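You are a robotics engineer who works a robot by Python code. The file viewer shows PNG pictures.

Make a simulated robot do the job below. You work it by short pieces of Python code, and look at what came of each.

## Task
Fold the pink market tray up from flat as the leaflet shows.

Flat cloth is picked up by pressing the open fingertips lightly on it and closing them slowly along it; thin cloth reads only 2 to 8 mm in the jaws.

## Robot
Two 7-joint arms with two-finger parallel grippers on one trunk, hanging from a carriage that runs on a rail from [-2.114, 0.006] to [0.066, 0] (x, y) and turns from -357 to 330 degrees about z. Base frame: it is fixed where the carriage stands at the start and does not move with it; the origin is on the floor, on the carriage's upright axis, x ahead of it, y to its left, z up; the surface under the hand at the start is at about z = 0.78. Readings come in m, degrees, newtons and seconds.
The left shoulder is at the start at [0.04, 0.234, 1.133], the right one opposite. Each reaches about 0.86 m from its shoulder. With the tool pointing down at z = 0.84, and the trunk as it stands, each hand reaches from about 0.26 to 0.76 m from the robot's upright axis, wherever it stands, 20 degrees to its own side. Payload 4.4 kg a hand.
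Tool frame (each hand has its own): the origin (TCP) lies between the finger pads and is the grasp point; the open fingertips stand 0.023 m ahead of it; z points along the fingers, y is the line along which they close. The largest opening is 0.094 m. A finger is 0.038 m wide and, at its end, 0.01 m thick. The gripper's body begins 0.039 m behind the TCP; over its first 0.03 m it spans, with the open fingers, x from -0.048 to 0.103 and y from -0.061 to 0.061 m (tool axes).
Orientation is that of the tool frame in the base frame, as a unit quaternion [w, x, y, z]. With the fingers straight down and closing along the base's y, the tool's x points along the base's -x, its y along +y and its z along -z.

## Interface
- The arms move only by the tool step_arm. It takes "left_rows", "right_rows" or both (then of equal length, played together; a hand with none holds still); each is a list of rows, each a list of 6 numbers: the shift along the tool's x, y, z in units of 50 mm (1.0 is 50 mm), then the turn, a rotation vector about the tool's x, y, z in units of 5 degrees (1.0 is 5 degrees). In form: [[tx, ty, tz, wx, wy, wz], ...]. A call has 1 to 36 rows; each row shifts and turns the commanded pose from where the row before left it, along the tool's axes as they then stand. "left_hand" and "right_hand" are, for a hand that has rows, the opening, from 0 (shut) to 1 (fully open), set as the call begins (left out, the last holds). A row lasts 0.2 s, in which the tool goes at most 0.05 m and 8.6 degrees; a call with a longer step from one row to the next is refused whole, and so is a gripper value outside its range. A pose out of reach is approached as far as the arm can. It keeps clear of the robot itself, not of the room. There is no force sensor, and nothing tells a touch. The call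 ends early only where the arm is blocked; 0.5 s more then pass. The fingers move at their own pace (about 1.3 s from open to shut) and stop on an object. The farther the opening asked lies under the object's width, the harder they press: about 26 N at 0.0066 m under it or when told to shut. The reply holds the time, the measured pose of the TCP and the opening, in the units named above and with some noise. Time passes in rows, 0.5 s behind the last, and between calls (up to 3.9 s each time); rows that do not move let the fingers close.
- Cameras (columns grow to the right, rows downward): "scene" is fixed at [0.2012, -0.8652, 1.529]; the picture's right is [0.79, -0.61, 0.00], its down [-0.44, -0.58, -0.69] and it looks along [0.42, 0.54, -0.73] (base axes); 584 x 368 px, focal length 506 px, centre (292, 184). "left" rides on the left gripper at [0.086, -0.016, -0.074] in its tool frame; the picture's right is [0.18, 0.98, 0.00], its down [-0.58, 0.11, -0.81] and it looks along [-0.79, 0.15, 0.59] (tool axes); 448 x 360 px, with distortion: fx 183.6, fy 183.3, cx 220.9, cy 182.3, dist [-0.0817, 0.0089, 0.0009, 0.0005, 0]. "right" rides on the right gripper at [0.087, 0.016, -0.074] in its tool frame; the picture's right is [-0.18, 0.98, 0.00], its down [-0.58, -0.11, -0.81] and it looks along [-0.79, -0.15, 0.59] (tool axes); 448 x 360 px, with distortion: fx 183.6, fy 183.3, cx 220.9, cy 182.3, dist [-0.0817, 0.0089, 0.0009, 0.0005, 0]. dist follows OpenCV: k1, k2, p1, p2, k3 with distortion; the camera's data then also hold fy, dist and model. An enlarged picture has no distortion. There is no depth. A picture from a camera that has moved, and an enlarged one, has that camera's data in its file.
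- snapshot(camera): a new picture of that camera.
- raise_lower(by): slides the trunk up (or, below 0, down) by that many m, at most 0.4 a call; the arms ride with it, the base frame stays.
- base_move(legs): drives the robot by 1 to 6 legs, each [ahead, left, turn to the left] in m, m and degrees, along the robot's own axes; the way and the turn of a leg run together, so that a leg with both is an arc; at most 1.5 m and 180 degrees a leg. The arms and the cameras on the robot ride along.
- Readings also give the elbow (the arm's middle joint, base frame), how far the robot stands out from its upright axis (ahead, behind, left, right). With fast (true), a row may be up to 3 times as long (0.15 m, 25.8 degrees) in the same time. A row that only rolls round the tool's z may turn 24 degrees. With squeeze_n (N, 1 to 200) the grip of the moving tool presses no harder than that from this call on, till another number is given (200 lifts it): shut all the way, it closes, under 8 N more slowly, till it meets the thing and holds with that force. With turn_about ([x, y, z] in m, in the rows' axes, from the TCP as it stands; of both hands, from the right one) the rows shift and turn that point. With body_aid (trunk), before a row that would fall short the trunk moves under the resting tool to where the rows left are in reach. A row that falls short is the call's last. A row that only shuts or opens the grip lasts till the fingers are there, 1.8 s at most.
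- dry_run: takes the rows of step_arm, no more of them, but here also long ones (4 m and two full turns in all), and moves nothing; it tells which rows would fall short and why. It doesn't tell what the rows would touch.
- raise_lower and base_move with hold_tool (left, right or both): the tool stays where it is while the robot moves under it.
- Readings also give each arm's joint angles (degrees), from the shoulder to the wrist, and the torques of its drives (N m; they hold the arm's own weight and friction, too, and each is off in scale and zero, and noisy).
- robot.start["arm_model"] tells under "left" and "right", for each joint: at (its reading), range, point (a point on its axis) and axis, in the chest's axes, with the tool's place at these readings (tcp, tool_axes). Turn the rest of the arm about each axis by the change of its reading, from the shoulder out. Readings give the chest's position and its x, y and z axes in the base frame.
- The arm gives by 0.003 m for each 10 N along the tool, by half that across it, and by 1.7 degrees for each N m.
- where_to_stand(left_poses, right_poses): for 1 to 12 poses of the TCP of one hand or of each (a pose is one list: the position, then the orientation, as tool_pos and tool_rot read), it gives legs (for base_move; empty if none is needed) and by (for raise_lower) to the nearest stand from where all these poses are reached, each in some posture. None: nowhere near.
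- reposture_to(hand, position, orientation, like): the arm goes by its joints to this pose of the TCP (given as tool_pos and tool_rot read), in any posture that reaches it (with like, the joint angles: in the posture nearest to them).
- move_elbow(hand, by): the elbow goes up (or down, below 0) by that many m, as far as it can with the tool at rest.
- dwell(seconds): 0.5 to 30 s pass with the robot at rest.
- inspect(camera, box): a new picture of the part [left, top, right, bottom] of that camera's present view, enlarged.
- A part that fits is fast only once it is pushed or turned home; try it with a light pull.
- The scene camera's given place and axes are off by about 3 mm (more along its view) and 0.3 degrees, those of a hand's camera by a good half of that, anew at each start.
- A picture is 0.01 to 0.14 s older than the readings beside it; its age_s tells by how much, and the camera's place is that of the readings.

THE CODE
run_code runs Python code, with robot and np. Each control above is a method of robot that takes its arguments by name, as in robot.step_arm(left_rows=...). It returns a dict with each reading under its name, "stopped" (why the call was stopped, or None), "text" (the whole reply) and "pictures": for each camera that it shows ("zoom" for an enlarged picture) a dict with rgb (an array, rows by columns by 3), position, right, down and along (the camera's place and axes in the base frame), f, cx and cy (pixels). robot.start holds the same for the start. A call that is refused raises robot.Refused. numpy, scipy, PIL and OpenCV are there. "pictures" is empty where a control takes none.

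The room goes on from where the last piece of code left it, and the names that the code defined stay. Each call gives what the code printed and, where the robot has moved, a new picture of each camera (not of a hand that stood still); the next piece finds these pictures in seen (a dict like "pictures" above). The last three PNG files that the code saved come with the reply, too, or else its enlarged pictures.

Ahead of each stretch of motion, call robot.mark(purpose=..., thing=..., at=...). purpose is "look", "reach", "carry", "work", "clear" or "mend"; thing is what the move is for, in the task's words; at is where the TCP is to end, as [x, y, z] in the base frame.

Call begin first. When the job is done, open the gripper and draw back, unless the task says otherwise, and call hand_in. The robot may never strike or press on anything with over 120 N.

Request:
begin()

```text
The code runs in /workdir/runs/start0.
time: 0.0
left_tool_pos: [0.4469, -0.0404, 1.0251]
left_tool_rot: [0.0, -0.001, 1.0, 0.0]
left_gripper_width: 0.0941
left_joint angles: [75.7, 7.5, -64.7, 101.2, 79.5, -115.2, 88.2]
left_joint torques: [18.89, -1.31, 9.03, 2.01, 0.08, 0.05, -0.16]
left_elbow: [0.4058, 0.2553, 1.0524]
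right_tool_pos: [0.3596, -0.3722, 1.1152]
right_tool_rot: [0.0, 0.0, 1.0, 0.0]
right_gripper_width: 0.0943
right_joint angles: [79.8, 74.8, -50.7, 125.9, -74.0, 115.2, -126.3]
right_joint torques: [11.32, 3.48, 6.9, -2.29, -0.04, -0.08, -0.1]
right_elbow: [0.1641, -0.5908, 1.132]
trunk travel left (down, up): [-0.35, 0.42]
robot x, y, heading: [0.0032, -0.0034, -0.1]
stands out: [0.5, 0.094, 0.322, 0.667]
chest position: [-0.0009, -0.0006, 1.1332]
chest axes: [[1.0, 0.0, 0.0], [0.0, 1.0, 0.0], [0.0, 0.0, 1.0]]
at 0 s; pictures: scene, right, left
```

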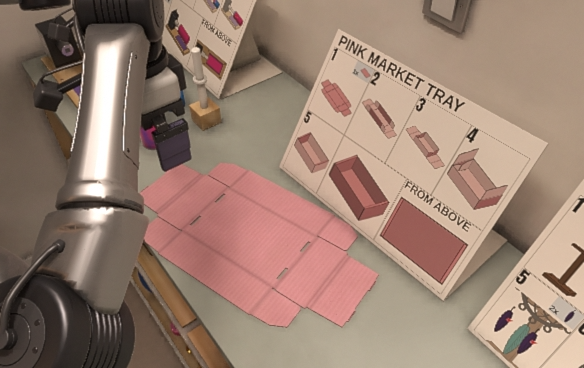

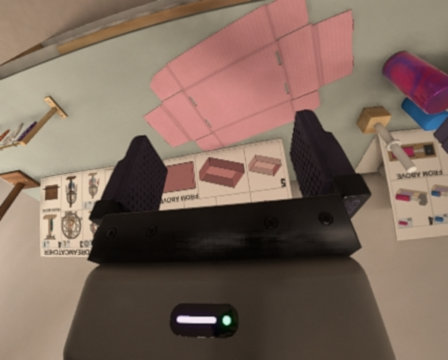

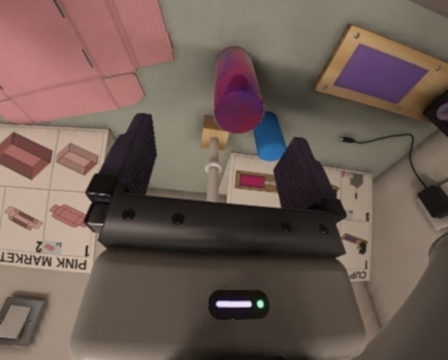

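```python
import json
from PIL import Image
print(robot.start.keys())
print(robot.start['text'])
print(json.dumps(robot.start['arm_model'],default=lambda o: np.array(o).tolist()))
for k,v in robot.start['pictures'].items():
    print(k,{a:(b if a!='rgb' else b.shape) for a,b in v.items()})
r=robot.inspect(camera='scene',box=[310,30,450,150])
z=r['pictures']['zoom']; print({a:(b if a!='rgb' else b.shape) for a,b in z.items()})
Image.fromarray(z['rgb']).save('a.png')
r=robot.inspect(camera='scene',box=[390,100,530,220])
Image.fromarray(r['pictures']['zoom']['rgb']).save('b.png')
r=robot.inspect(camera='scene',box=[280,110,480,290])
Image.fromarray(r['pictures']['zoom']['rgb']).save('c.png')
```

```text
dict_keys(['stopped', 'text', 'time', 'left_tool_pos', 'left_tool_rot', 'left_gripper_width', 'left_joint angles', 'left_joint torques', 'left_elbow', 'right_tool_pos', 'right_tool_rot', 'right_gripper_width', 'right_joint angles', 'right_joint torques', 'right_elbow', 'trunk travel left (down, up)', 'robot x, y, heading', 'stands out', 'chest position', 'chest axes', 'pictures', 'arm_model'])
time: 0.0
left_tool_pos: [0.4469, -0.0404, 1.0251]
left_tool_rot: [0.0, -0.001, 1.0, 0.0]
left_gripper_width: 0.0941
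left_joint angles: [75.7, 7.5, -64.7, 101.2, 79.5, -115.2, 88.2]
left_joint torques: [18.89, -1.31, 9.03, 2.01, 0.08, 0.05, -0.16]
left_elbow: [0.4058, 0.2553, 1.0524]
right_tool_pos: [0.3596, -0.3722, 1.1152]
right_tool_rot: [0.0, 0.0, 1.0, 0.0]
right_gripper_width: 0.0943
right_joint angles: [79.8, 74.8, -50.7, 125.9, -74.0, 115.2, -126.3]
right_joint torques: [11.32, 3.48, 6.9, -2.29, -0.04, -0.08, -0.1]
right_elbow: [0.1641, -0.5908, 1.132]
trunk travel left (down, up): [-0.35, 0.42]
robot x, y, heading: [0.0032, -0.0034, -0.1]
stands out: [0.5, 0.094, 0.322, 0.667]
chest position: [-0.0009, -0.0006, 1.1332]
chest axes: [[1.0, 0.0, 0.0], [0.0, 1.0, 0.0], [0.0, 0.0, 1.0]]
{"left": {"at": [75.72, 7.47, -64.7, 101.18, 79.48, -115.17, 88.18], "range": [[-66.0, 170.0], [-23.0, 147.0], [-147.0, 147.0], [2.0, 144.0], [-164.0, 164.0], [-115.0, 115.0], [-172.0, 172.0]], "point": [[0.04, 0.1614, 0.0], [0.04, 0.2344, 0.0], [0.148, 0.249, -0.0274], [0.4067, 0.255, -0.0795], [0.4405, 0.1593, -0.0404], [0.4469, -0.0409, 0.0538], [0.4469, -0.0409, -0.0012]], "axis": [[0.0, -1.0, 0.0], [0.2466, 0.0, 0.9691], [-0.9609, -0.13, 0.2445], [-0.1691, -0.4237, -0.8899], [-0.0288, 0.9046, -0.4252], [-0.9995, -0.0319, 0.0], [0.0, -0.0001, 1.0]], "slides": [false, false, false, false, false, false, false], "tcp": [0.4469, -0.0409, -0.1082], "tool_axes": [[-1.0, -0.0001, 0.0], [-0.0001, 1.0, 0.0001], [0.0, 0.0001, -1.0]]}, "right": {"at": [79.76, 74.77, -50.69, 125.89, -74.0, 115.16, -126.26], "range": [[-66.0, 170.0], [-23.0, 147.0], [-147.0, 147.0], [2.0, 144.0], [-164.0, 164.0], [-115.0, 115.0], [-172.0, 172.0]], "point": [[0.04, -0.1614, 0.0], [0.04, -0.2343, 0.0], [0.069, -0.3428, -0.0052], [0.1633, -0.5893, -0.0021], [0.2411, -0.534, 0.05], [0.3595, -0.3723, 0.144], [0.3595, -0.3724, 0.089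]], "axis": [[0.0, -1.0, 0.0], [-0.1777, 0.0, -0.9841], [0.2585, -0.9649, -0.0467], [-0.464, -0.1664, 0.8701], [0.5348, 0.7303, 0.4249], [-0.8067, 0.591, -0.0004], [0.0001, -0.0005, -1.0]], "slides": [false, false, false, false, false, false, false], "tcp": [0.3595, -0.3724, -0.018], "tool_axes": [[-1.0, -0.0006, -0.0001], [-0.0006, 1.0, -0.0005], [0.0001, -0.0005, -1.0]]}}
scene {'position': array([ 0.2012, -0.8652,  1.529 ]), 'right': array([ 0.7928, -0.6095,  0.    ]), 'down': array([-0.443 , -0.5763, -0.6867]), 'along': array([ 0.4186,  0.5444, -0.7269]), 'f': 505.5, 'cx': 292.0, 'cy': 184.0, 'age_s': 0.1, 'rgb': (368, 584, 3)}
right {'position': array([ 0.2728, -0.3564,  1.191 ]), 'right': array([ 1.819e-01,  9.833e-01, -9.000e-04]), 'down': array([ 0.5823, -0.107 ,  0.8059]), 'along': array([ 0.7924, -0.1471, -0.5919]), 'f': 183.6, 'cx': 220.9, 'cy': 182.3, 'fy': 183.3, 'dist': array([-0.0817,  0.0089,  0.0009,  0.0005,  0.    ]), 'model': 'radial', 'age_s': 0.052, 'rgb': (360, 448, 3)}
left {'position': array([ 0.3603, -0.0575,  1.1001]), 'right': array([-1.854e-01,  9.827e-01,  5.000e-04]), 'down': array([0.5801, 0.109 , 0.8072]), 'along': array([ 0.7932,  0.15  , -0.5903]), 'f': 183.6, 'cx': 220.9, 'cy': 182.3, 'fy': 183.3, 'dist': array([-0.0817,  0.0089,  0.0009,  0.0005,  0.    ]), 'model': 'radial', 'age_s': 0.044, 'rgb': (360, 448, 3)}
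{'position': array([ 0.2012, -0.8652,  1.529 ]), 'right': array([ 0.7928, -0.6095,  0.    ]), 'down': array([-0.443 , -0.5763, -0.6867]), 'along': array([ 0.4186,  0.5444, -0.7269]), 'f': 1550.3, 'cx': 22.1, 'cy': 472.3, 'age_s': 0.1, 'rgb': (368, 584, 3)}
at 0 s; pictures: a.png, b.png, c.png
```

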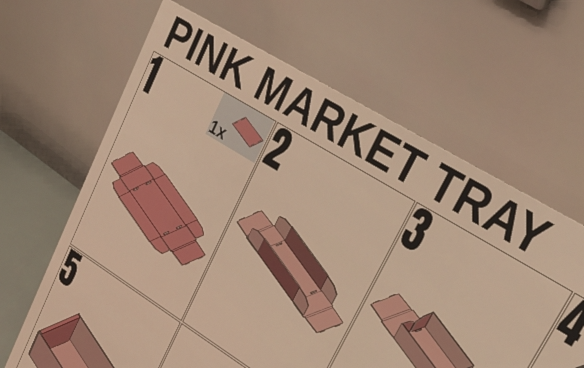

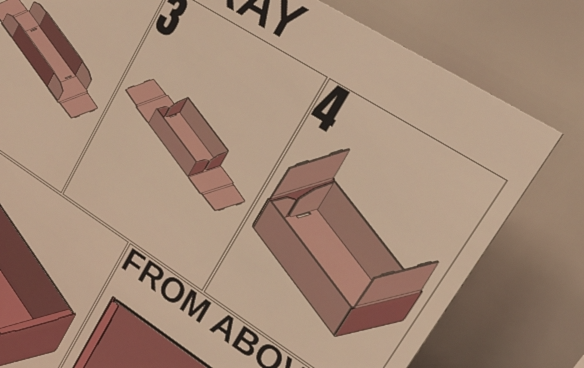

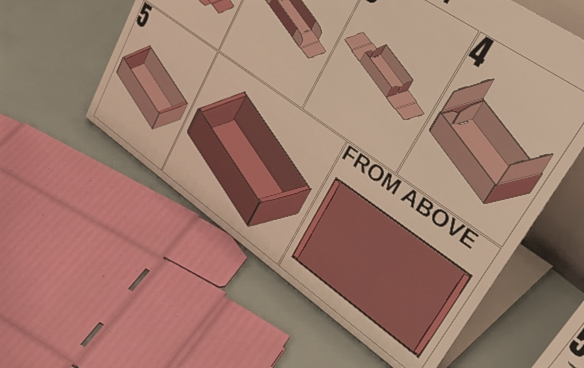

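```python
Z={}
def insp(cam,box,name,scale=2):
    r=robot.inspect(camera=cam,box=box)
    z=r['pictures']['zoom']; Z[name]=z
    im=Image.fromarray(z['rgb']); im=im.resize((im.width*scale,im.height*scale),Image.BICUBIC); im.save(name+'.png')
    return z
insp('scene',[130,140,400,340],'a')
insp('scene',[240,210,390,335],'b')
insp('scene',[135,150,285,275],'c')
for k in Z: print({a:(b if a!='rgb' else b.shape) for a,b in Z[k].items()})
```

```text
{'position': array([ 0.2012, -0.8652,  1.529 ]), 'right': array([ 0.7928, -0.6095,  0.    ]), 'down': array([-0.443 , -0.5763, -0.6867]), 'along': array([ 0.4186,  0.5444, -0.7269]), 'f': 930.2, 'cx': 341.7, 'cy': 81.0, 'age_s': 0.1, 'rgb': (368, 584, 3)}
{'position': array([ 0.2012, -0.8652,  1.529 ]), 'right': array([ 0.7928, -0.6095,  0.    ]), 'down': array([-0.443 , -0.5763, -0.6867]), 'along': array([ 0.4186,  0.5444, -0.7269]), 'f': 1488.3, 'cx': 224.3, 'cy': -76.5, 'age_s': 0.1, 'rgb': (368, 584, 3)}
{'position': array([ 0.2012, -0.8652,  1.529 ]), 'right': array([ 0.7928, -0.6095,  0.    ]), 'down': array([-0.443 , -0.5763, -0.6867]), 'along': array([ 0.4186,  0.5444, -0.7269]), 'f': 1488.3, 'cx': 533.4, 'cy': 100.1, 'age_s': 0.1, 'rgb': (368, 584, 3)}
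at 0 s; pictures: a.png, b.png, c.png
```

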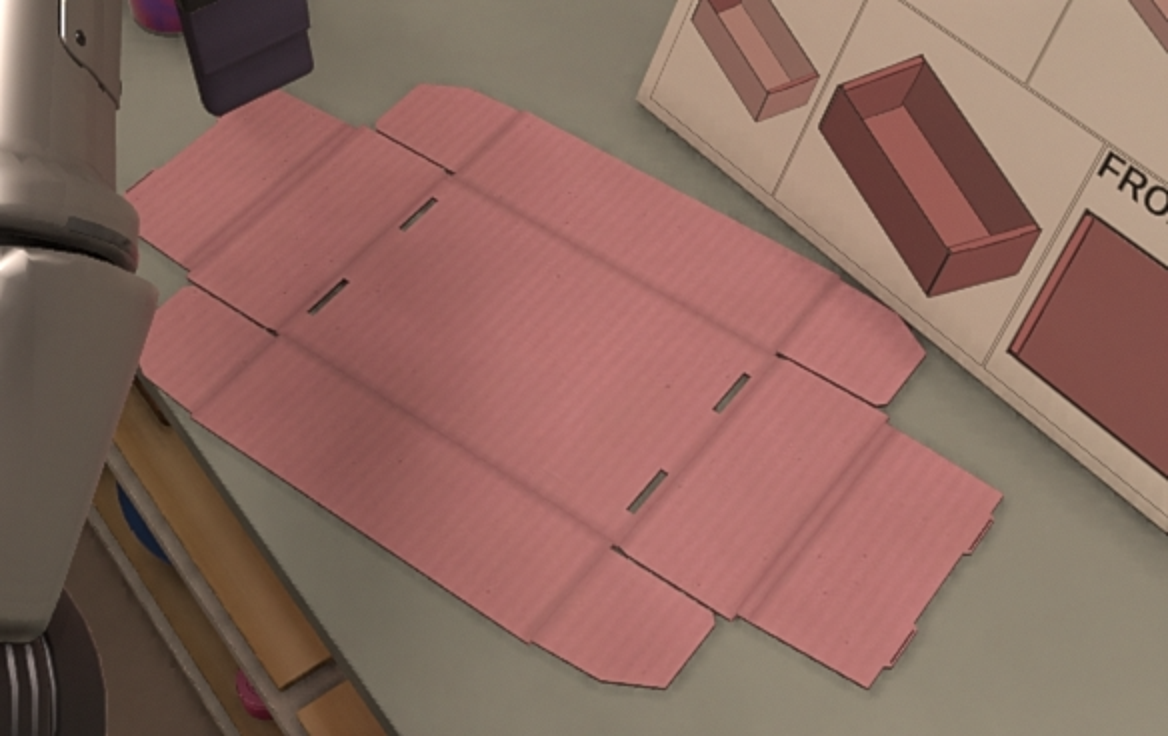

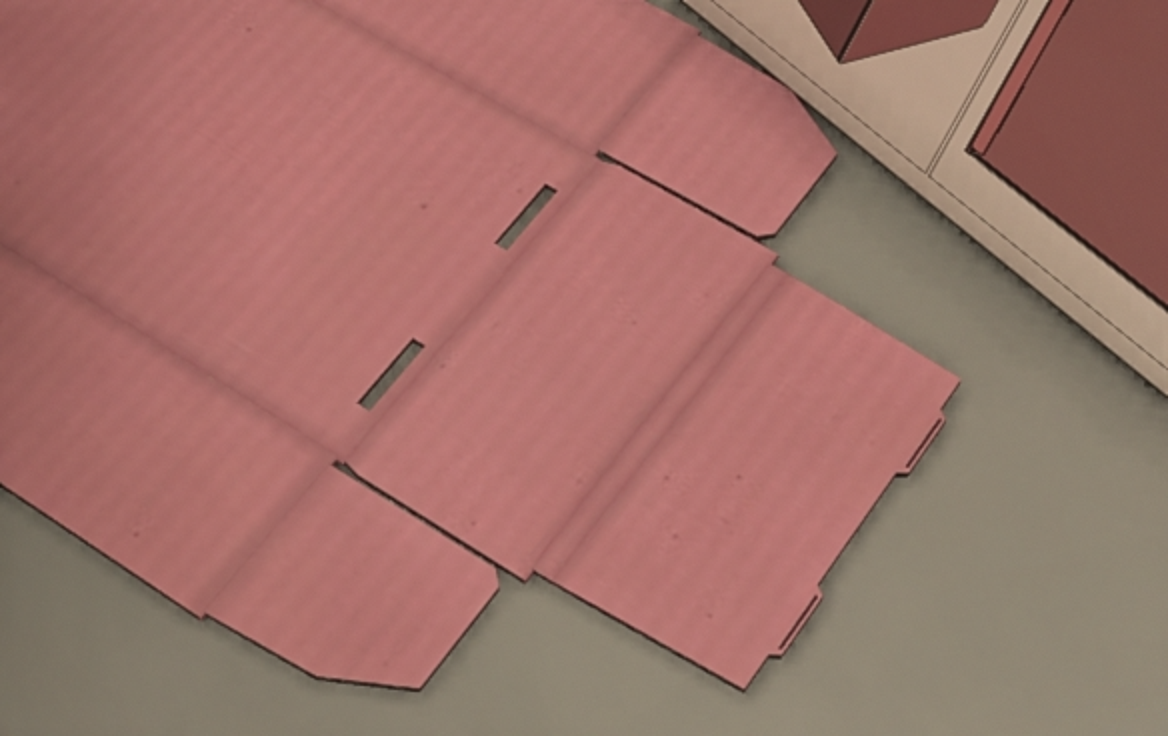

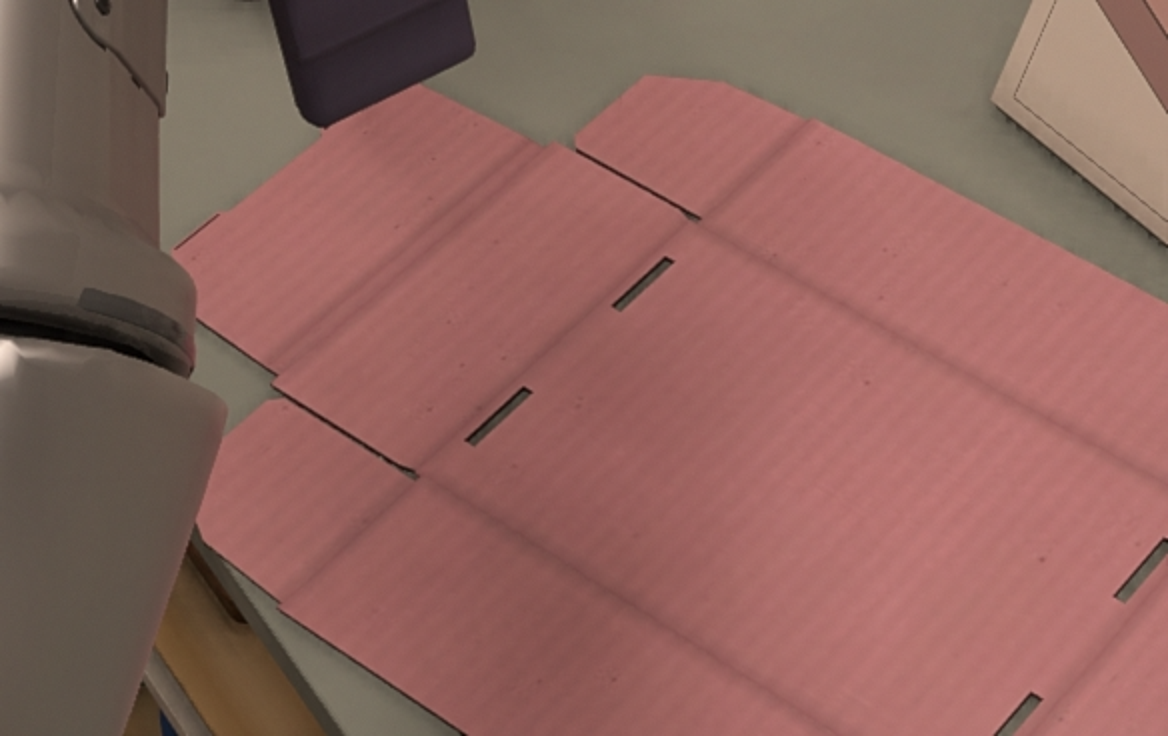

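```python
insp('right',[130,0,370,170],'ra')
insp('left',[0,0,200,150],'la')
insp('scene',[0,0,584,368],'sa')
for k in Z: print(k,{a:(b if a!='rgb' else b.shape) for a,b in Z[k].items()})
```

```text
a {'position': array([ 0.2012, -0.8652,  1.529 ]), 'right': array([ 0.7928, -0.6095,  0.    ]), 'down': array([-0.443 , -0.5763, -0.6867]), 'along': array([ 0.4186,  0.5444, -0.7269]), 'f': 930.2, 'cx': 341.7, 'cy': 81.0, 'age_s': 0.1, 'rgb': (368, 584, 3)}
b {'position': array([ 0.2012, -0.8652,  1.529 ]), 'right': array([ 0.7928, -0.6095,  0.    ]), 'down': array([-0.443 , -0.5763, -0.6867]), 'along': array([ 0.4186,  0.5444, -0.7269]), 'f': 1488.3, 'cx': 224.3, 'cy': -76.5, 'age_s': 0.1, 'rgb': (368, 584, 3)}
c {'position': array([ 0.2012, -0.8652,  1.529 ]), 'right': array([ 0.7928, -0.6095,  0.    ]), 'down': array([-0.443 , -0.5763, -0.6867]), 'along': array([ 0.4186,  0.5444, -0.7269]), 'f': 1488.3, 'cx': 533.4, 'cy': 100.1, 'age_s': 0.1, 'rgb': (368, 584, 3)}
ra {'position': array([ 0.2728, -0.3564,  1.191 ]), 'right': array([ 1.819e-01,  9.833e-01, -9.000e-04]), 'down': array([ 0.5823, -0.107 ,  0.8059]), 'along': array([ 0.7924, -0.1471, -0.5919]), 'f': 299.0, 'cx': 166.2, 'cy': 362.2, 'age_s': 0.052, 'rgb': (358, 448, 3)}
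la {'position': array([ 0.3603, -0.0575,  1.1001]), 'right': array([-1.854e-01,  9.827e-01,  5.000e-04]), 'down': array([0.5801, 0.109 , 0.8072]), 'along': array([ 0.7932,  0.15  , -0.5903]), 'f': 329.0, 'cx': 485.4, 'cy': 404.1, 'age_s': 0.044, 'rgb': (358, 448, 3)}
sa {'position': array([ 0.2012, -0.8652,  1.529 ]), 'right': array([ 0.7928, -0.6095,  0.    ]), 'down': array([-0.443 , -0.5763, -0.6867]), 'along': array([ 0.4186,  0.5444, -0.7269]), 'f': 505.5, 'cx': 292.0, 'cy': 184.0, 'age_s': 0.1, 'rgb': (368, 584, 3)}
at 0 s; pictures: ra.png, la.png, sa.png
```

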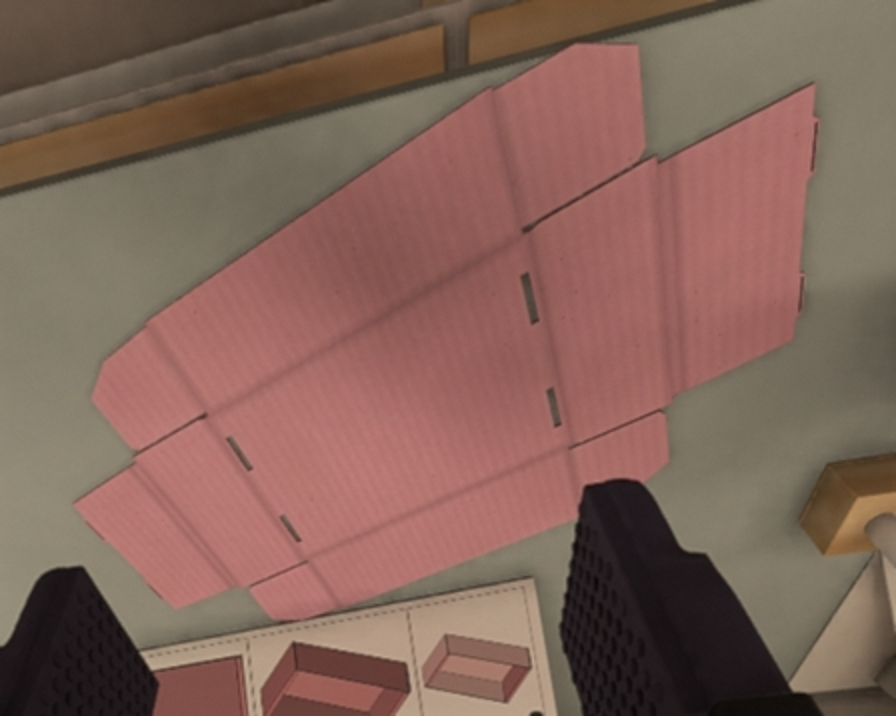

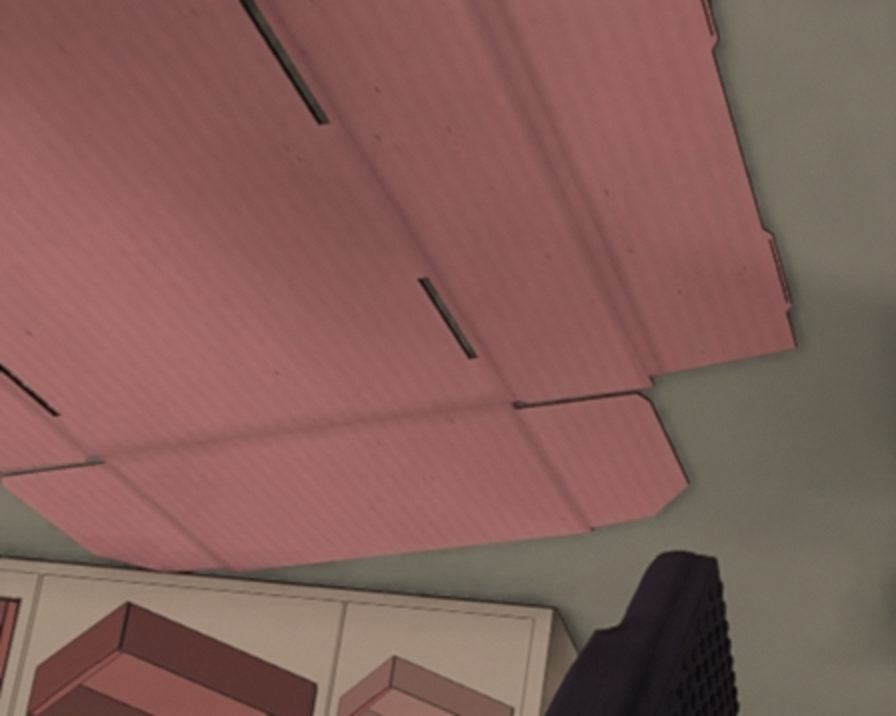

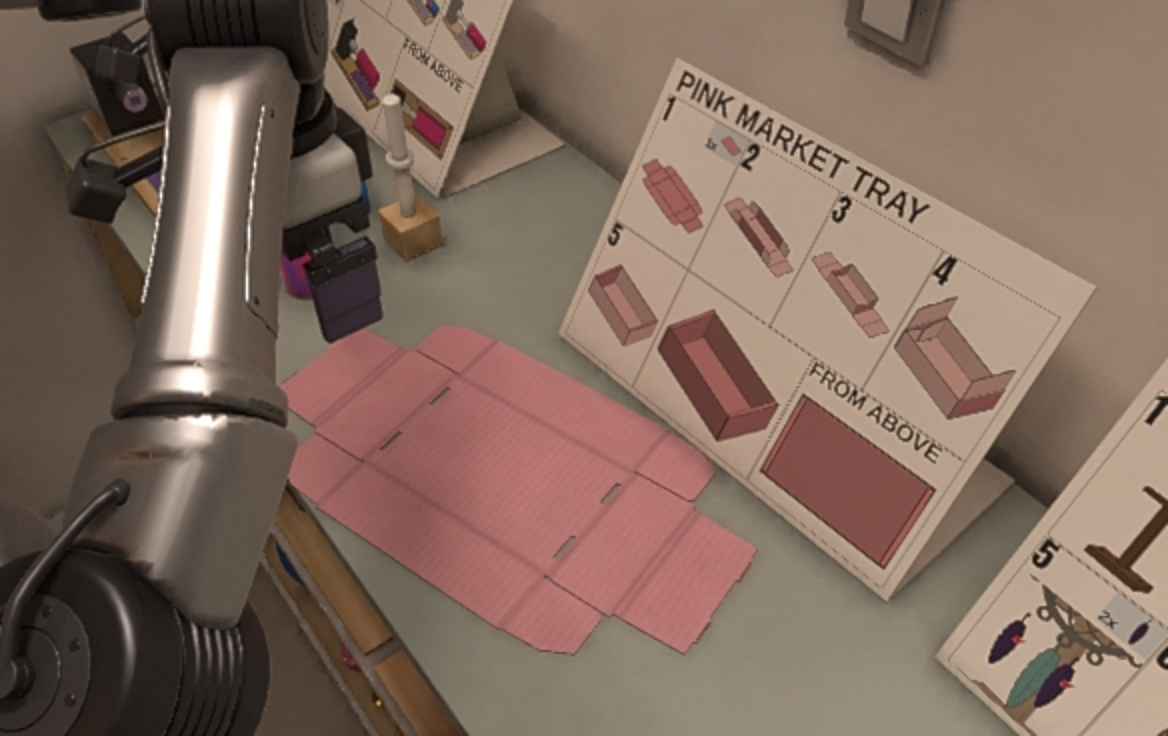

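```python
import cv2
np.set_printoptions(precision=4,suppress=True,linewidth=150)
def ray(p,uv,s=2):
    u,v=uv[0]/s,uv[1]/s
    x=(u-p['cx'])/p['f']; y=(v-p['cy'])/p.get('fy',p['f'])
    if 'dist' in p:
        K=np.array([[p['f'],0,p['cx']],[0,p['fy'],p['cy']],[0,0,1]])
        x,y=cv2.undistortPoints(np.array([[[u,v]]],float),K,np.array(p['dist']))[0,0]
    d=x*np.array(p['right'])+y*np.array(p['down'])+np.array(p['along'])
    return np.array(p['position']),d/np.linalg.norm(d)
def tri(obs,s=2):
    A=np.zeros((3,3));b=np.zeros(3);rs=[]
    for n,uv in obs:
        o,d=ray(Z[n] if isinstance(n,str) else n,uv,s);M=np.eye(3)-np.outer(d,d);A+=M;b+=M@o;rs.append((o,d))
    X=np.linalg.solve(A,b)
    return X,np.array([np.linalg.norm(np.cross(X-o,d)) for o,d in rs])
def onz(n,uv,z,s=2):
    o,d=ray(Z[n] if isinstance(n,str) else n,uv,s); return o+d*(z-o[2])/d[2]
def proj(p,X):
    X=np.atleast_2d(X)-np.array(p['position'])
    c=np.stack([X@np.array(p['right']),X@np.array(p['down']),X@np.array(p['along'])],1)
    x=c[:,0]/c[:,2];y=c[:,1]/c[:,2]
    if 'dist' in p:
        k1,k2,p1,p2,k3=p['dist'];r2=x*x+y*y;f=1+k1*r2+k2*r2*r2+k3*r2**3
        x,y=x*f+2*p1*x*y+p2*(r2+2*x*x),y*f+p1*(r2+2*y*y)+2*p2*x*y
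    return np.stack([x*p['f']+p['cx'],y*p.get('fy',p['f'])+p['cy']],1)
pts={'FL':[('c',(698,217)),('ra',(570,447)),('la',(516,405))],
'NL':[('c',(416,477)),('ra',(525,231))],
'FR':[('b',(598,154)),('ra',(307,562)),('la',(103,462))],
'NR':[('b',(334,464)),('ra',(206,415))],
'innerR_near':[('b',(744,689)),('ra',(75,505))],
'innerR_far':[('b',(960,381)),('ra',(177,609))],
'innerL_far':[('c',(421,86)),('ra',(794,340)),('la',(796,347))],
'wallNL':[('c',(279,606)),('ra',(492,88))],
'wallNR':[('b',(203,617)),('ra',(146,323))],
'wallFL':[('c',(812,120)),('la',(593,530))],
'wallFR':[('b',(700,33)),('la',(236,570))],
}
for k,o in pts.items():
    X,e=tri(o);print(k,X,e)
```

```text
FL [ 0.5266 -0.2326  0.7801] [0.0007 0.0012 0.0007]
NL [ 0.3952 -0.2713  0.7764] [0.0002 0.0002]
FR [ 0.5907 -0.4375  0.779 ] [0.0013 0.0004 0.001 ]
NR [ 0.457  -0.4786  0.7797] [0.0004 0.0004]
innerR_near [ 0.505  -0.6035  0.7782] [0.0006 0.0006]
innerR_far [ 0.622  -0.5677  0.7777] [0.0006 0.0006]
innerL_far [ 0.483  -0.1081  0.7754] [0.0047 0.006  0.002 ]
wallNL [ 0.3364 -0.2911  0.7778] [0.0006 0.0006]
wallNR [ 0.3988 -0.4955  0.7784] [0.0004 0.0004]
wallFL [ 0.5859 -0.2164  0.7783] [0.0003 0.0003]
wallFR [ 0.6491 -0.4186  0.7768] [0.0004 0.0004]
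at 0 s; pictures: none, as the robot has not moved
```

```python
from PIL import ImageDraw
ZT=0.7785
C=np.mean([onz(*pts[k][0],ZT) for k in ['FL','NL','FR','NR']],0); print(C)
print([onz(*o,ZT) for k in ['FL','NL','FR','NR'] for o in pts[k]])
ang=np.radians(16.9)
def frame(C,ang):
    return np.array(C),np.array([np.cos(ang),np.sin(ang),0]),np.array([-np.sin(ang),np.cos(ang),0])
def rect(p,C,ang,z,xr=(-0.16,0.16),yr=(-0.27,0.27),res=0.0005,grid=0.02):
    C,ex,ey=frame(C,ang)
    ys=np.arange(yr[1],yr[0],-res); xs=np.arange(xr[1],xr[0],-res)
    Y,X=np.meshgrid(ys,xs)
    P=np.array([C[0],C[1],z])+X.reshape(-1,1)*ex+Y.reshape(-1,1)*ey
    uv=proj(p,P).reshape(X.shape+(2,)).astype(np.float32)-0.5
    im=cv2.remap(np.ascontiguousarray(p['rgb']),uv[...,0],uv[...,1],cv2.INTER_CUBIC)
    im=Image.fromarray(im); d=ImageDraw.Draw(im)
    if grid:
        for y in np.arange(np.ceil(yr[0]/grid)*grid,yr[1],grid):
            c=(yr[1]-y)/res; d.text((c-10,0),'%d'%round(y*1000),fill=(0,0,255))
            for x in np.arange(np.ceil(xr[0]/grid)*grid,xr[1],grid):
                r=(xr[1]-x)/res; d.line([(c-2,r),(c+2,r)],fill=(0,0,255)); d.line([(c,r-2),(c,r+2)],fill=(0,0,255))
        for x in np.arange(np.ceil(xr[0]/grid)*grid,xr[1],grid):
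            d.text((0,(xr[1]-x)/res-5),'%d'%round(x*1000),fill=(0,0,255))
    return im
rect(Z['a'],C,ang,ZT).save('r1.png')
rect(Z['ra'],C,ang,ZT).save('r2.png')
im=rect(robot.start['pictures']['right'],[0.5,-0.35,0],0,ZT,xr=(-0.3,0.4),yr=(-0.6,0.7),res=0.001,grid=0.1); im.save('r3.png')
```

```text
[ 0.4922 -0.3551  0.7785]
[array([ 0.5277, -0.2319,  0.7785]), array([ 0.5267, -0.2312,  0.7785]), array([ 0.528 , -0.2341,  0.7785]), array([ 0.3949, -0.2729,  0.7785]), array([ 0.3944, -0.2718,  0.7785]), array([ 0.5895, -0.4377,  0.7785]), array([ 0.5916, -0.4377,  0.7785]), array([ 0.5922, -0.4385,  0.7785]), array([ 0.457 , -0.478 ,  0.7785]), array([ 0.4579, -0.4789,  0.7785])]
at 0 s; pictures: r1.png, r2.png, r3.png
```

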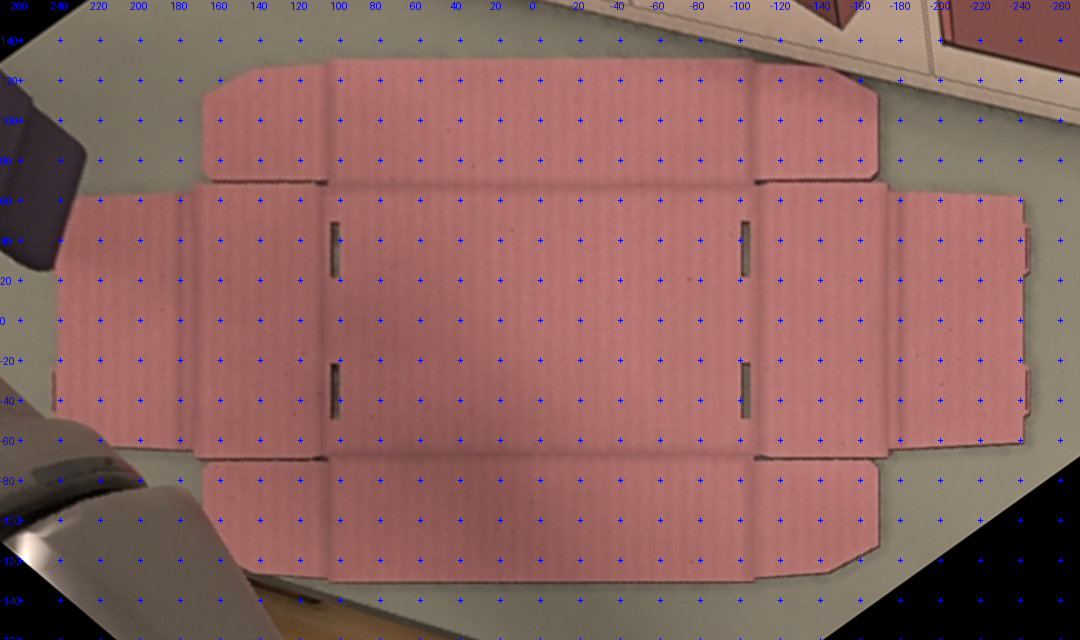

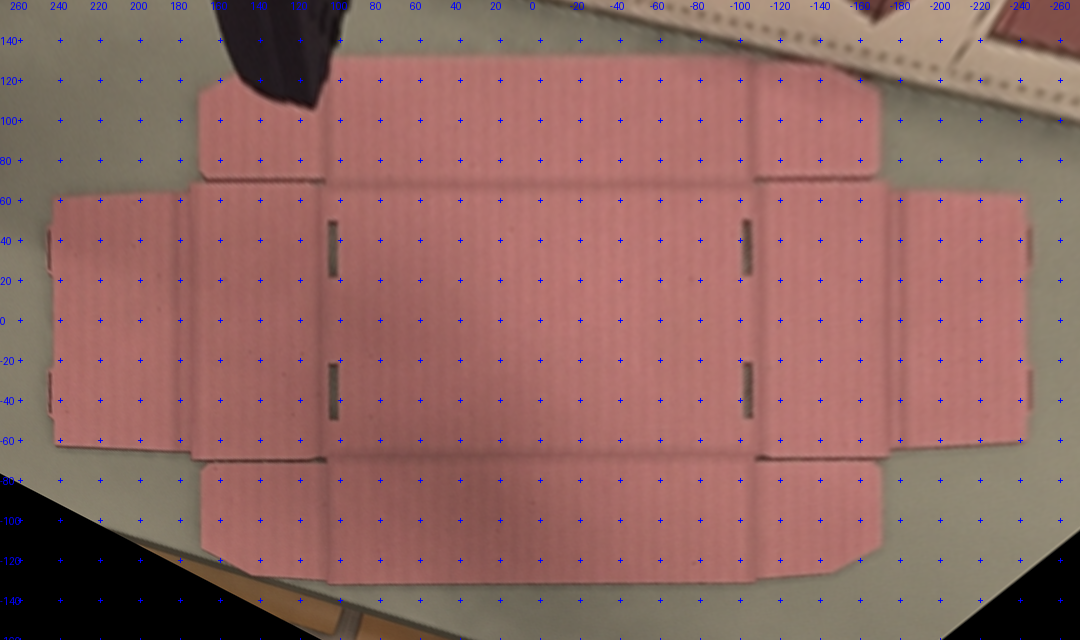

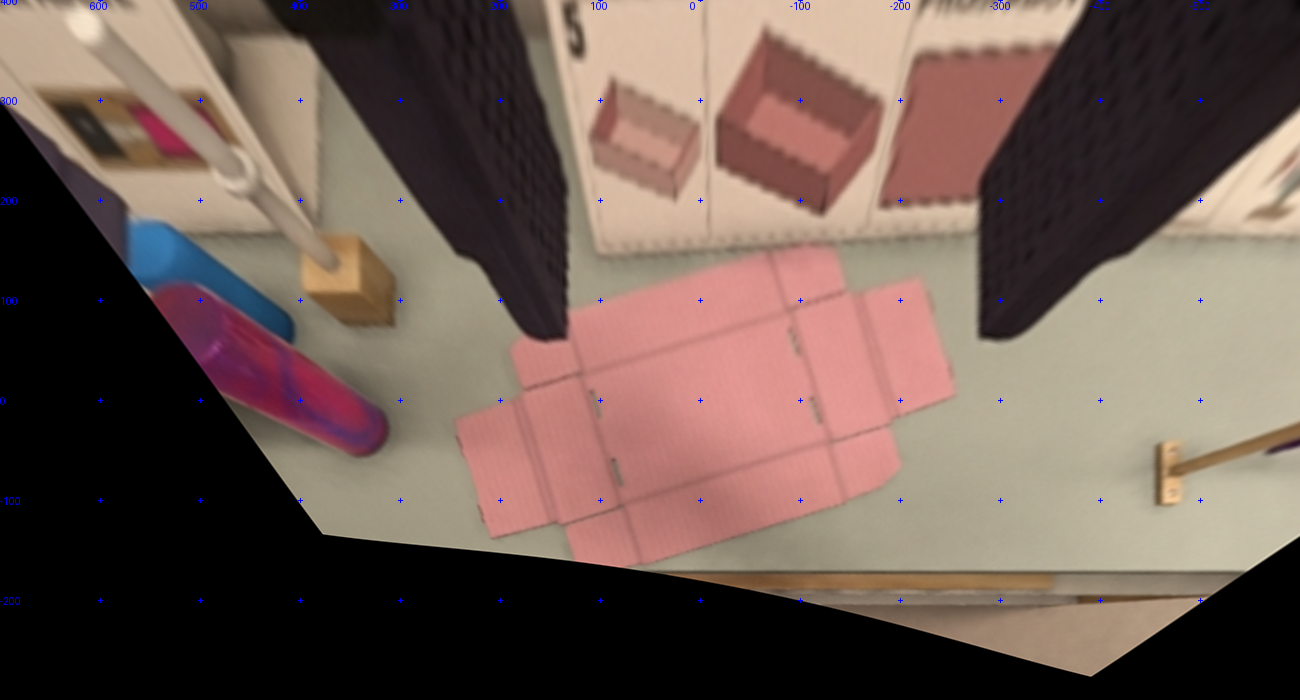

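```python
insp('scene',[135,105,215,180],'f1')
insp('right',[270,95,370,200],'f2')
insp('scene',[290,270,385,330],'f3')
```

```text
at 0 s; pictures: f1.png, f2.png, f3.png
```

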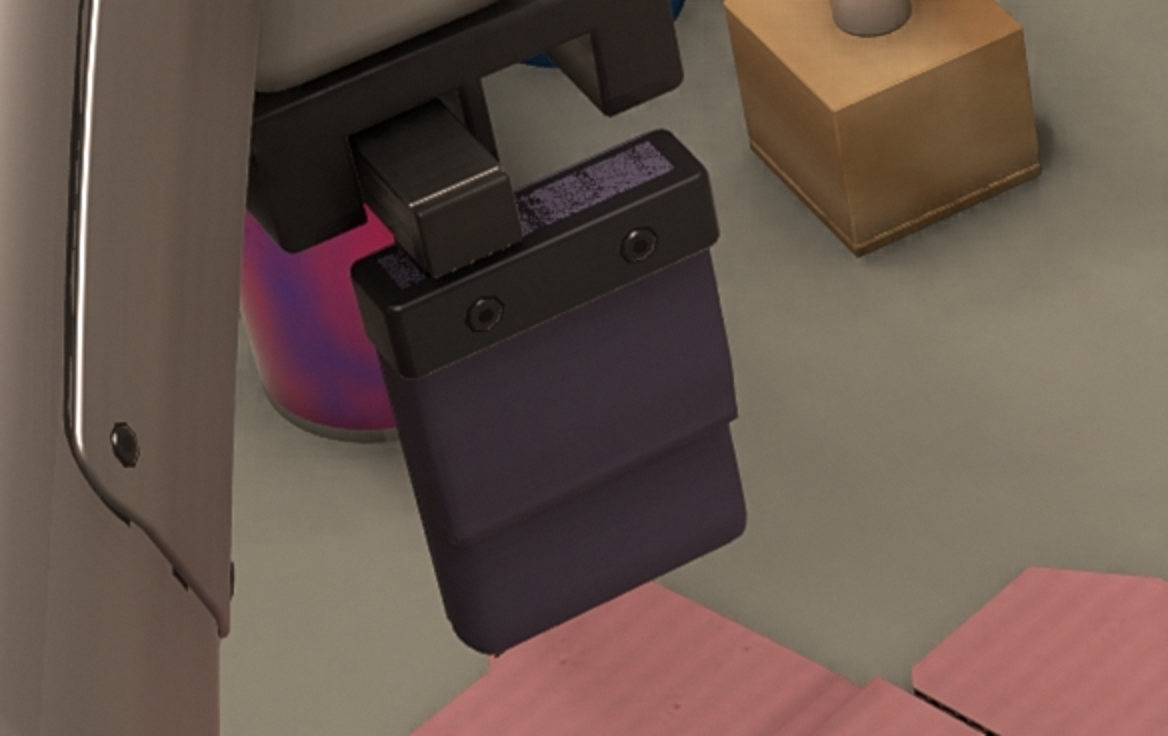

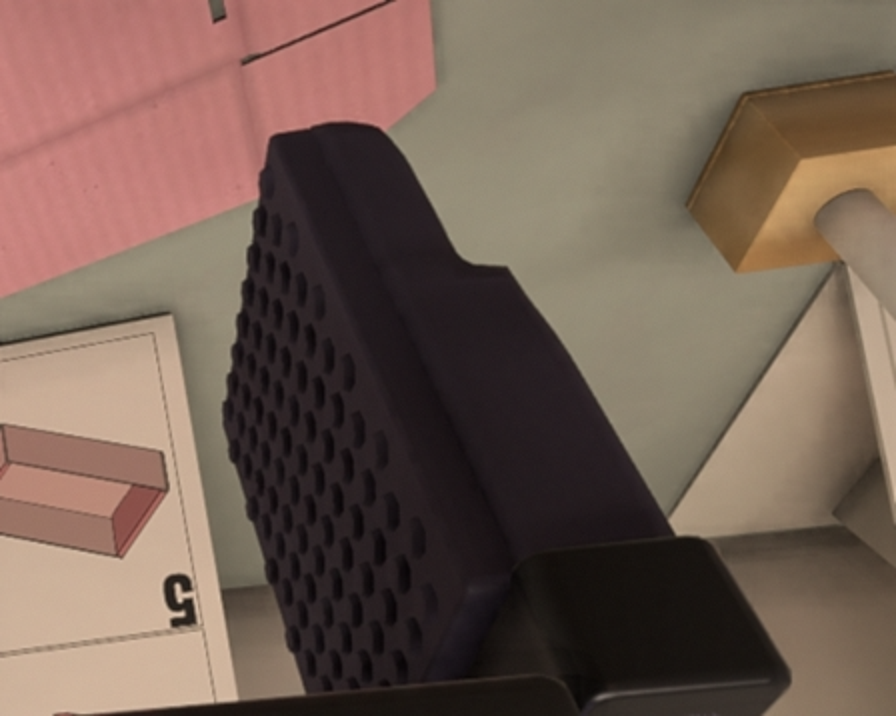

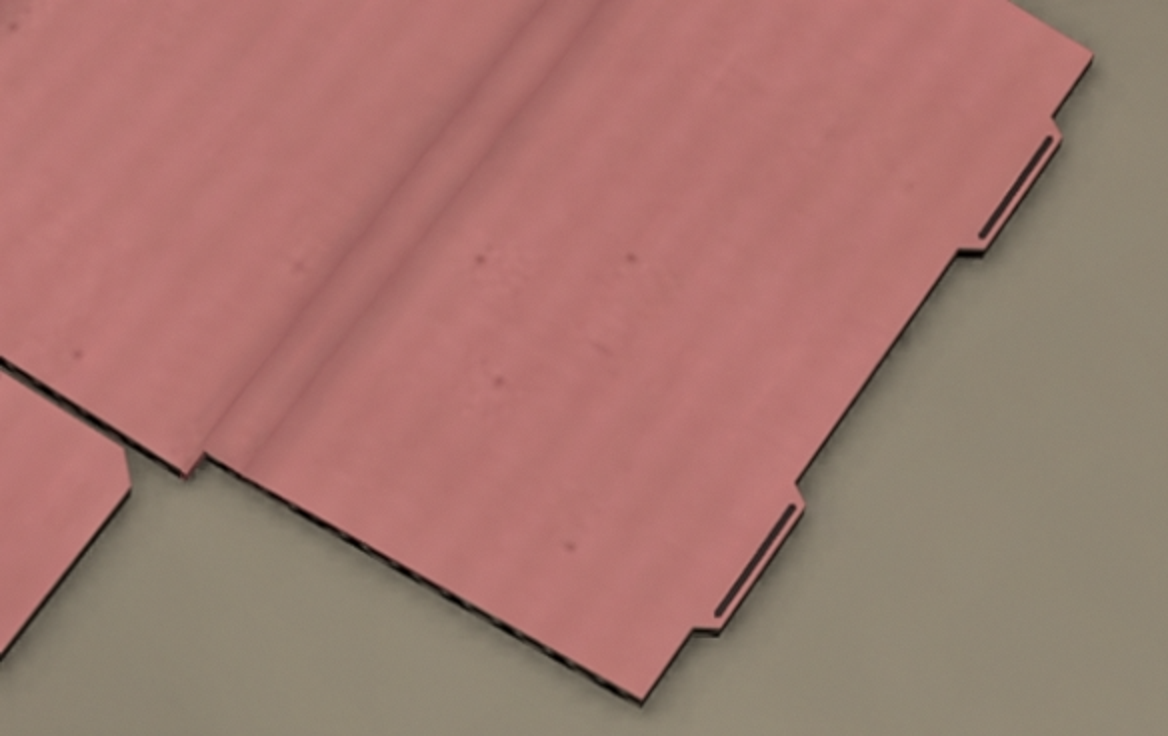

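```python
insp('left',[160,0,448,240],'g1')
insp('right',[0,0,224,200],'g2')
insp('scene',[110,220,290,368],'g3')
```

```text
at 0 s; pictures: g1.png, g2.png, g3.png
```

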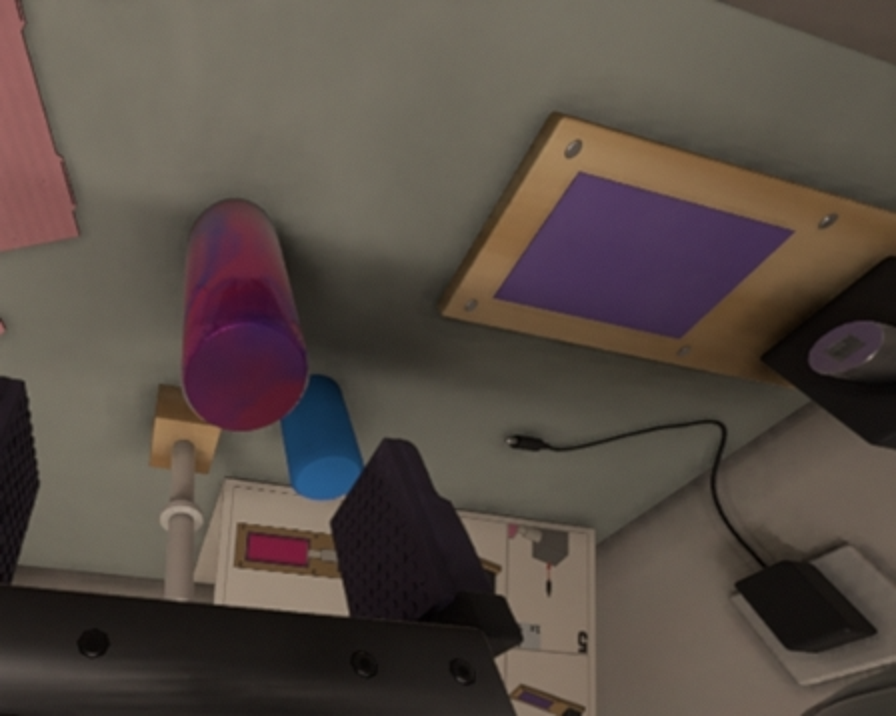

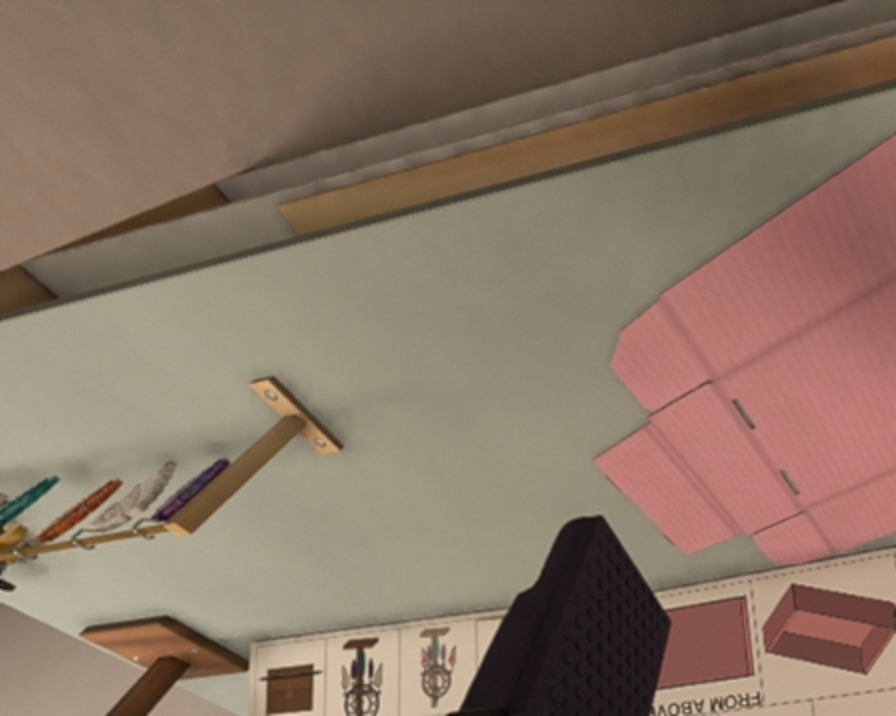

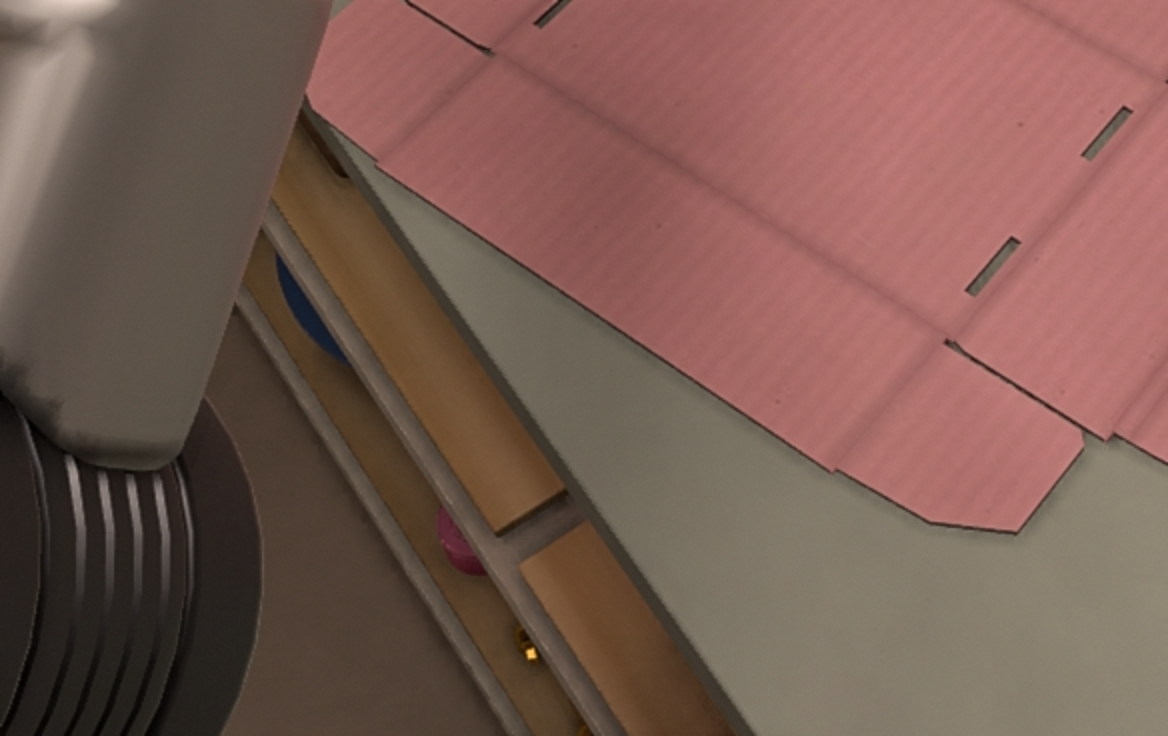

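```python
S0=robot.start['pictures']
Z['S']=S0['scene'];Z['R']=S0['right'];Z['L']=S0['left']
T0=0.777
print('table edge',[onz('g3',p,T0) for p in [(378,190),(575,492),(745,730)]],[onz('g2',p,T0) for p in [(5,320),(450,205),(890,92)]])
print('leaflet bottom L',tri([('sa',(560,335)),('ra',(532,579)),('la',(552,608))]))
print('leaflet bottom R',onz('sa',(888,600),T0))
# leaflet top corners: assume same y as the bottom corners
for uv,y in [((678,58),None),((1096,286),None)]:
    o,d=ray(Z['sa'],uv)
    print([ (o+d*t).round(3) for t in (0.75,0.8,0.85,0.9,0.95,1.0,1.05)])
print('bottle top',tri([('R',(430*2,85*2)),('L',(238*2,111*2))]))
print('bottle base',onz('L',(233*2,60*2),T0),onz('R',(397*2,66*2),T0))
print('post top',tri([('sa',(392,100)),('R',(411*2,166*2))]))
print('block',onz('sa',(410,258),T0))
print('dream stand',onz('g2',(297,415),T0))
insp('scene',[325,215,370,250],'h1')
insp('right',[180,125,235,165],'h2')
insp('right',[340,30,448,200],'h3')
```

```text
table edge [array([ 0.3323, -0.3013,  0.777 ]), array([ 0.3278, -0.449 ,  0.777 ]), array([ 0.3284, -0.5506,  0.777 ])] [array([ 0.3291, -0.9531,  0.777 ]), array([ 0.3299, -0.5996,  0.777 ]), array([ 0.3307, -0.3335,  0.777 ])]
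leaflet bottom L (array([ 0.641 , -0.2507,  0.7816]), array([0.0012, 0.002 , 0.001 ]))
leaflet bottom R [ 0.6734 -0.6706  0.777 ]
[array([ 0.65 , -0.391,  1.16 ]), array([ 0.68 , -0.359,  1.136]), array([ 0.71 , -0.327,  1.111]), array([ 0.74 , -0.296,  1.086]), array([ 0.769, -0.264,  1.062]), array([ 0.799, -0.232,  1.037]), array([ 0.829, -0.201,  1.013])]
[array([ 0.772, -0.677,  1.081]), array([ 0.811, -0.664,  1.051]), array([ 0.849, -0.652,  1.021]), array([ 0.887, -0.639,  0.991]), array([ 0.925, -0.626,  0.962]), array([ 0.963, -0.614,  0.932]), array([ 1.001, -0.601,  0.902])]
bottle top (array([ 0.4753, -0.0116,  0.8862]), array([0.0117, 0.0117]))
bottle base [ 0.4663 -0.0178  0.777 ] [ 0.475  -0.0058  0.777 ]
post top (array([ 0.6093, -0.0049,  0.9513]), array([0.0009, 0.0009]))
block [ 0.5821 -0.0442  0.777 ]
dream stand [ 0.4246 -0.8188  0.777 ]
at 0 s; pictures: h1.png, h2.png, h3.png
```

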